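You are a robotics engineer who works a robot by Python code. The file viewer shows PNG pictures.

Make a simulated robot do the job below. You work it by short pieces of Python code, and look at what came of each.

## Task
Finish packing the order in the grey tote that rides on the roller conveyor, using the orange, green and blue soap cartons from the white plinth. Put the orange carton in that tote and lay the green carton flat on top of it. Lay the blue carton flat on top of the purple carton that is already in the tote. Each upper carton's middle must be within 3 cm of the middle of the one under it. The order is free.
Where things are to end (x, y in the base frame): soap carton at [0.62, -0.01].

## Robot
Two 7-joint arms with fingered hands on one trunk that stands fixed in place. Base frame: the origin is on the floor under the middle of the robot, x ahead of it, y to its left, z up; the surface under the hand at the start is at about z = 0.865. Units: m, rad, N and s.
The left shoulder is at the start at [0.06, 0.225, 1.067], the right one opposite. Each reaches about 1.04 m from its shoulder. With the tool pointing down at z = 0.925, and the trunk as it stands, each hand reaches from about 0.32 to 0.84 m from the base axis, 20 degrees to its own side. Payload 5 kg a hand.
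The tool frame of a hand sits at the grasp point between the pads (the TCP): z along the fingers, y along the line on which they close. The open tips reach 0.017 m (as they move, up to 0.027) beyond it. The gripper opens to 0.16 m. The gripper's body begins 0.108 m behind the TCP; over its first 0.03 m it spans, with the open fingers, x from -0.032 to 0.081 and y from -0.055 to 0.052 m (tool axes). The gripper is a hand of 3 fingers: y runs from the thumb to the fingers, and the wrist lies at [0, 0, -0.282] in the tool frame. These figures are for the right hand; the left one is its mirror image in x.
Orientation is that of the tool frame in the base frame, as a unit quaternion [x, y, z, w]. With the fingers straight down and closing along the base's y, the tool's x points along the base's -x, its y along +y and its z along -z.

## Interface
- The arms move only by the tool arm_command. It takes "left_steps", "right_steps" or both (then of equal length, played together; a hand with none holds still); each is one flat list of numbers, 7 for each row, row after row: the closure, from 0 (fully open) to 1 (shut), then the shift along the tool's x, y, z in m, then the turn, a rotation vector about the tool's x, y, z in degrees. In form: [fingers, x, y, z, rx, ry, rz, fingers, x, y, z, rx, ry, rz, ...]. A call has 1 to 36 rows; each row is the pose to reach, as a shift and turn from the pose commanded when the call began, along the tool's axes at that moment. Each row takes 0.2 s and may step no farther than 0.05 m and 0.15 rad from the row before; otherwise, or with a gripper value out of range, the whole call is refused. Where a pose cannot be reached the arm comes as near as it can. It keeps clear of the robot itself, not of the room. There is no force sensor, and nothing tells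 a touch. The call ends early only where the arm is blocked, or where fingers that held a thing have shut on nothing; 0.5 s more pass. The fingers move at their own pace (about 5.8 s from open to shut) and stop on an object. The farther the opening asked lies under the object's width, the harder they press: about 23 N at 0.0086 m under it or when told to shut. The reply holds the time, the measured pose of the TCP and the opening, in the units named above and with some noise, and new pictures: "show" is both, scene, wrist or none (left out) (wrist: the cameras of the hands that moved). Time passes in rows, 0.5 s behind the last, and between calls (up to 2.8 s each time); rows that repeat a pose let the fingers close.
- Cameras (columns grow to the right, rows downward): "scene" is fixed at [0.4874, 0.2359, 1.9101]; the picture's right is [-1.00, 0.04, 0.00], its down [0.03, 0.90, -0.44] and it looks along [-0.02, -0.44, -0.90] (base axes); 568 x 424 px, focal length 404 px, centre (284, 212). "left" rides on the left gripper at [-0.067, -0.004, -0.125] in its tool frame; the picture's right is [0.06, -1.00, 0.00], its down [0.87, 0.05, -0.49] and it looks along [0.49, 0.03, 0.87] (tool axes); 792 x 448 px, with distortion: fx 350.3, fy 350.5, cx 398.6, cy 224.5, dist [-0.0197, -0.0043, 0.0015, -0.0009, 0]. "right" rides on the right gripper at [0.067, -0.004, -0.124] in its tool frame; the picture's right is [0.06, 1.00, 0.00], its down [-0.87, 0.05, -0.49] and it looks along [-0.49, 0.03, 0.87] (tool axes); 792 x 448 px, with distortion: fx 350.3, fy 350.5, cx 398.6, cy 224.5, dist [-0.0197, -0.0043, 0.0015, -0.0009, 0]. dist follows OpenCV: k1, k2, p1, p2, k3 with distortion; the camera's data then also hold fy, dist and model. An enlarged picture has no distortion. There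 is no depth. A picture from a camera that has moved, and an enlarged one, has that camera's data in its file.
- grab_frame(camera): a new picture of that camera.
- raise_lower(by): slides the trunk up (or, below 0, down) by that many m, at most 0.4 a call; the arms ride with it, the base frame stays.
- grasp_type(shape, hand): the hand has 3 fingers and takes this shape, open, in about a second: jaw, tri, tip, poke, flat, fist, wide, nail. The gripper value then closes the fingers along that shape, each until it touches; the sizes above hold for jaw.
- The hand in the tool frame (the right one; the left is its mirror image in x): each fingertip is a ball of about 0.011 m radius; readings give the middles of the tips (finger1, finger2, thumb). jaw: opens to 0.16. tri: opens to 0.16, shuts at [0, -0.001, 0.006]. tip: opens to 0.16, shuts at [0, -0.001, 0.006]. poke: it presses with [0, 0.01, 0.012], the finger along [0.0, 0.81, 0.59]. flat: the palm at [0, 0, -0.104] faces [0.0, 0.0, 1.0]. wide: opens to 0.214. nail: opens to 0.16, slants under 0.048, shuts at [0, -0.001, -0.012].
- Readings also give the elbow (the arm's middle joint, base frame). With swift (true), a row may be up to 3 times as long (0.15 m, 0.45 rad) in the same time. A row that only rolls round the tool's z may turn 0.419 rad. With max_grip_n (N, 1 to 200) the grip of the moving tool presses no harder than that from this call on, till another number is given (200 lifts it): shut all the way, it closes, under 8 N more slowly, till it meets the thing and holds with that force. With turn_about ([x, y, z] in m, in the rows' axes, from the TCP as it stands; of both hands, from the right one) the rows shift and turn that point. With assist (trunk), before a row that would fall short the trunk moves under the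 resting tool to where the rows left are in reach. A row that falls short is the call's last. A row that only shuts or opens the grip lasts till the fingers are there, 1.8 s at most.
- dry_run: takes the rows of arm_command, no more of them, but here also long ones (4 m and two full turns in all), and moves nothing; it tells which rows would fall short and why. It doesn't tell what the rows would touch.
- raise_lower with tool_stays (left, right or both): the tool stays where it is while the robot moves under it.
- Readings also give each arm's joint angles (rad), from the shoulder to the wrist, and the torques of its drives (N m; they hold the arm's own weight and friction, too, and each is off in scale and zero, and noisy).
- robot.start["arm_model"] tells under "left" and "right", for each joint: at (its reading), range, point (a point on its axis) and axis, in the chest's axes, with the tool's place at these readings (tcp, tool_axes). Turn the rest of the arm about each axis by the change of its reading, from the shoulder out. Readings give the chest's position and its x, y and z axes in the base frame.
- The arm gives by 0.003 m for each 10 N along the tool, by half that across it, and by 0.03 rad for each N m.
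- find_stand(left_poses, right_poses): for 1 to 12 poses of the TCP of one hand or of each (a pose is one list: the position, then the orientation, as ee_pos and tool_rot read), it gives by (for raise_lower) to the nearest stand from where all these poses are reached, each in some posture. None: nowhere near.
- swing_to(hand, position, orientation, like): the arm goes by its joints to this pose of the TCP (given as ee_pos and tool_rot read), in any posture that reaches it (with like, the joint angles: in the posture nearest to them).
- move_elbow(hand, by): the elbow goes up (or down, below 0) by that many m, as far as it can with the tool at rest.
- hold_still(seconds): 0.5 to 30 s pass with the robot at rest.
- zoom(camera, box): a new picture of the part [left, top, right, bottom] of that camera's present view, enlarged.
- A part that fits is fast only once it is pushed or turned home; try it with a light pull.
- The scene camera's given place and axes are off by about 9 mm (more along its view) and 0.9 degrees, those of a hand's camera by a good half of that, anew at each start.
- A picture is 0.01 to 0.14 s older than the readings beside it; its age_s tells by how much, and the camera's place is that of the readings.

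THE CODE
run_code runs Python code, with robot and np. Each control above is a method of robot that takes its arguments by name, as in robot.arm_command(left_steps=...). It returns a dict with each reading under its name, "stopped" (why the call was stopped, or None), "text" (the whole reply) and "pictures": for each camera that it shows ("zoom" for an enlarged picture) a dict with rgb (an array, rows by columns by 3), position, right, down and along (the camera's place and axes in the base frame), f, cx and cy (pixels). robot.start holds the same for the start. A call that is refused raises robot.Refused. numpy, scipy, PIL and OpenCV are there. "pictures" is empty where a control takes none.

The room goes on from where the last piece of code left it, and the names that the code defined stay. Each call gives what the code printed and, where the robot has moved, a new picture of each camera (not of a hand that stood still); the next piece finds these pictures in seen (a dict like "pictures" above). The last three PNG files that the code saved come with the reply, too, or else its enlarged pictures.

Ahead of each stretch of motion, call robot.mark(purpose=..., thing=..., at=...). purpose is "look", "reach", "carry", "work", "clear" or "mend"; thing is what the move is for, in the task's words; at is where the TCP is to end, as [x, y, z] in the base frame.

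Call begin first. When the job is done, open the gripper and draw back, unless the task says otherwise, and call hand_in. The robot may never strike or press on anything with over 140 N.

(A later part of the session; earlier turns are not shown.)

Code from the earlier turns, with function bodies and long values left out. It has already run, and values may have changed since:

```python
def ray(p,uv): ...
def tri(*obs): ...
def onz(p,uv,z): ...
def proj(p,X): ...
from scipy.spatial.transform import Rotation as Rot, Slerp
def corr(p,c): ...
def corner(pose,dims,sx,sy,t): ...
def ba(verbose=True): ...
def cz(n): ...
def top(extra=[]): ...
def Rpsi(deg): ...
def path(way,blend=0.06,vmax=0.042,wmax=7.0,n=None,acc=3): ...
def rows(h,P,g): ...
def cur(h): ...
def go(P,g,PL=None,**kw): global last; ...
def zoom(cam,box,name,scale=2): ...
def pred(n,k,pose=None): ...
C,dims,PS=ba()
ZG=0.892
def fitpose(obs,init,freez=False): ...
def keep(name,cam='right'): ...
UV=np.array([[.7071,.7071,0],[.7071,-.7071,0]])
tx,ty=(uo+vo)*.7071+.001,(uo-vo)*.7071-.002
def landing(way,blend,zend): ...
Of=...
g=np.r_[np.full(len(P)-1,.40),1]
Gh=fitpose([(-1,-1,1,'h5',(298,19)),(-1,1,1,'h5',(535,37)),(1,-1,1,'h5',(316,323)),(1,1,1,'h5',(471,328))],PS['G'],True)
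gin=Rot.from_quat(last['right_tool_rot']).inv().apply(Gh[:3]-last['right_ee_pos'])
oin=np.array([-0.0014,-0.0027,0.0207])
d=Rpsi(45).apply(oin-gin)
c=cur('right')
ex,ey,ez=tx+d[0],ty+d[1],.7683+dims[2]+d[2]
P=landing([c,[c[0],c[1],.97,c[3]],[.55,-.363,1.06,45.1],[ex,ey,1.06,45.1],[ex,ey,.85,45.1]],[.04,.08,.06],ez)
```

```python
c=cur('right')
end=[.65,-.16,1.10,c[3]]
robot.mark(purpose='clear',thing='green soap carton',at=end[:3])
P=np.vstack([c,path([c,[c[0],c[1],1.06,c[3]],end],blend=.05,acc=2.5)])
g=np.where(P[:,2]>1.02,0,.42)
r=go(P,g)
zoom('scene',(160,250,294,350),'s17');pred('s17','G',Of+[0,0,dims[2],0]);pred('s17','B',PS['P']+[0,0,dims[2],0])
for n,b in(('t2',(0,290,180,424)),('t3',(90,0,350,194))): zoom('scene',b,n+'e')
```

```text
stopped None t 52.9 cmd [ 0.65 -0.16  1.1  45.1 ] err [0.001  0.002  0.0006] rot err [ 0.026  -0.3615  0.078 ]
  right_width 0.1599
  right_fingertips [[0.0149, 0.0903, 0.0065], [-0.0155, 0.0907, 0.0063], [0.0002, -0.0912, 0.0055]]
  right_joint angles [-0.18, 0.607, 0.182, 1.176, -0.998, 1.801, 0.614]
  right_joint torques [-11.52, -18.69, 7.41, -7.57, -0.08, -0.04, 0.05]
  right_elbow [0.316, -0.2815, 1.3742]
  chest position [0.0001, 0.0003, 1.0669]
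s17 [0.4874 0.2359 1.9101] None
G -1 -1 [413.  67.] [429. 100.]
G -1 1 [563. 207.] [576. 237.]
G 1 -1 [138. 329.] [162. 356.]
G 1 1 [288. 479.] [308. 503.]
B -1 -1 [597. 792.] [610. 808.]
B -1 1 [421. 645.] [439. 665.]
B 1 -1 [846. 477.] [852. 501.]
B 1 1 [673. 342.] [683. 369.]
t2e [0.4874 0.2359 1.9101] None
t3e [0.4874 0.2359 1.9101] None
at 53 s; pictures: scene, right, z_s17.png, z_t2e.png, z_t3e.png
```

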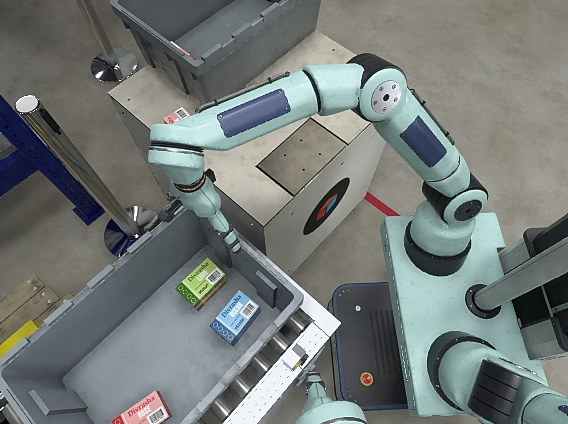

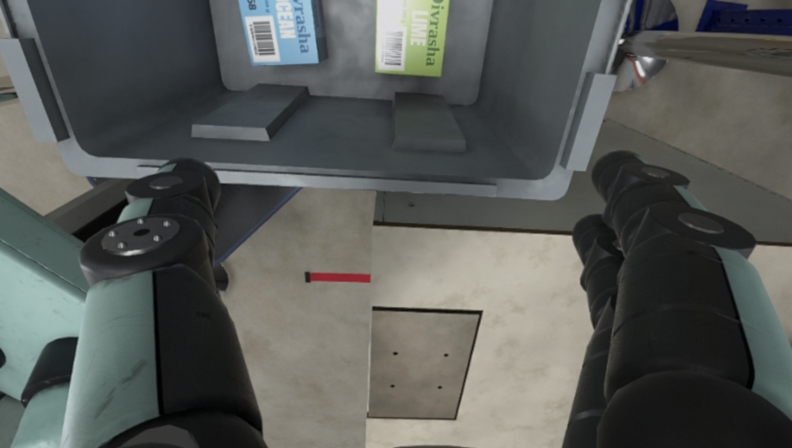

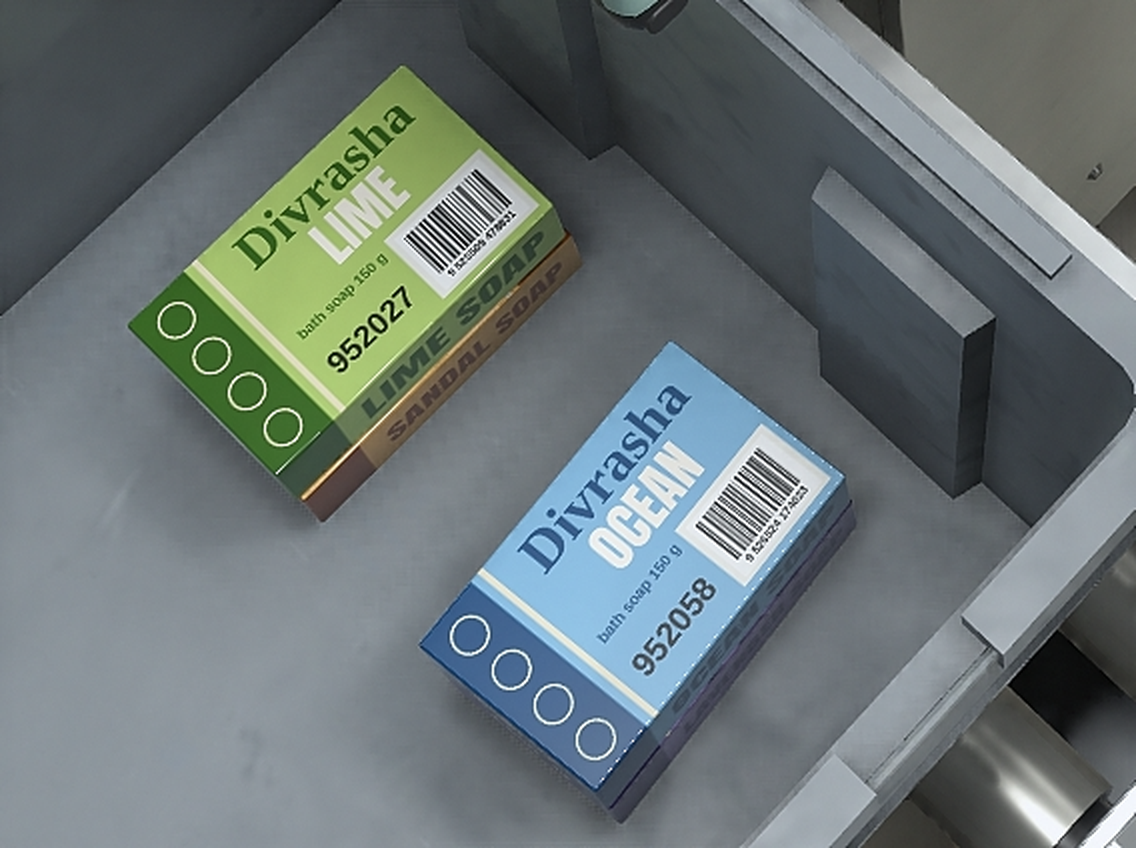

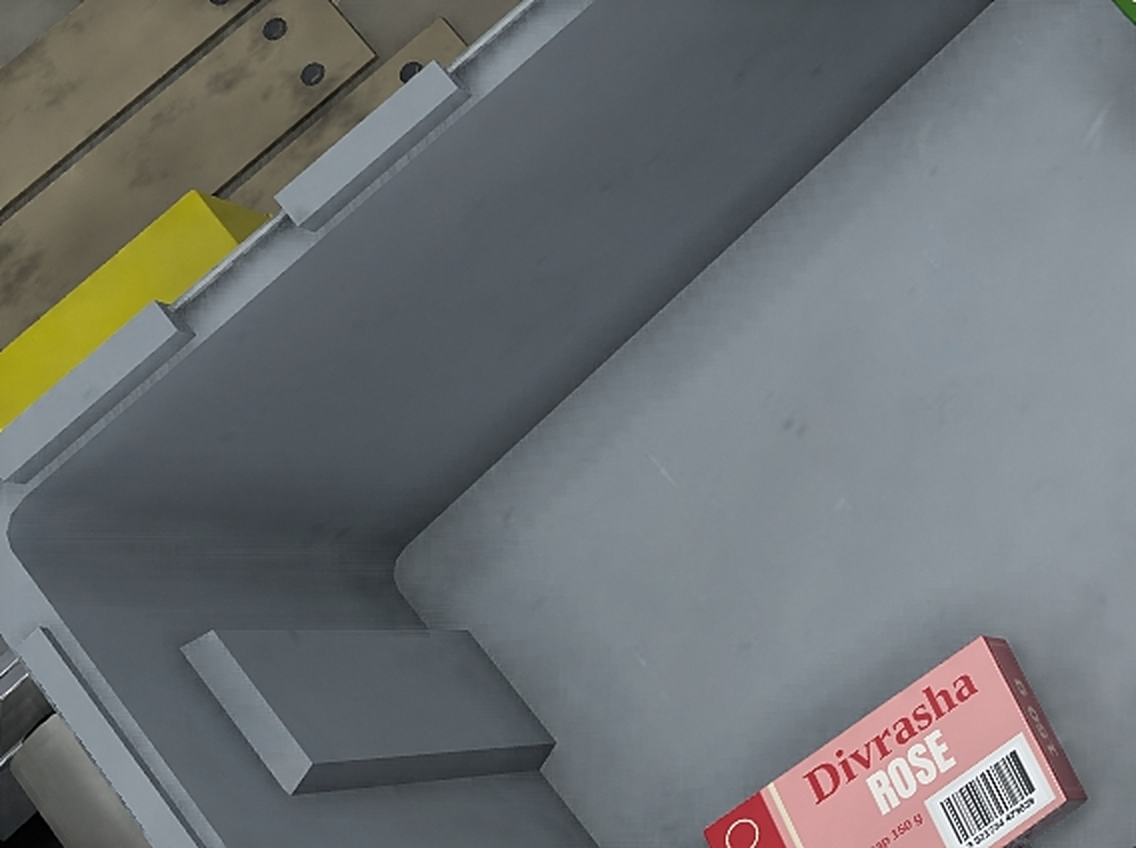

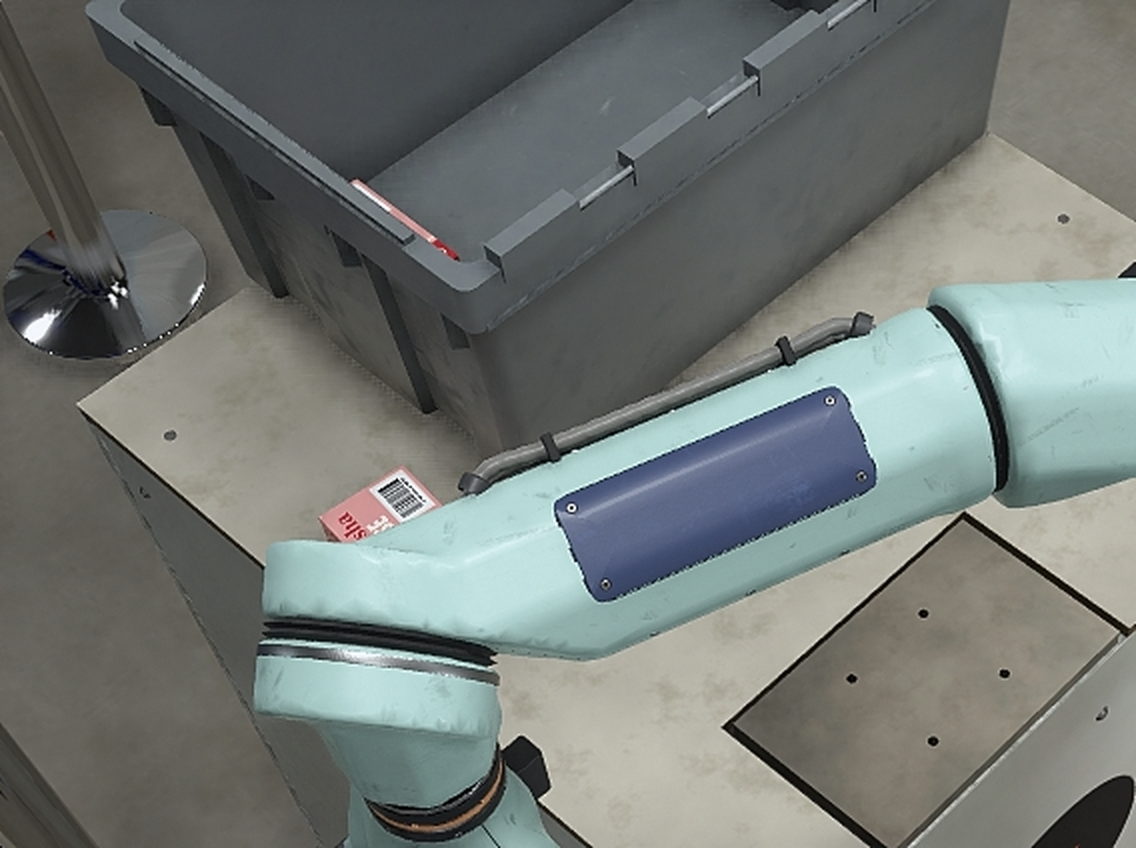

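Request:
hand_in()

```text
Handed in.
```

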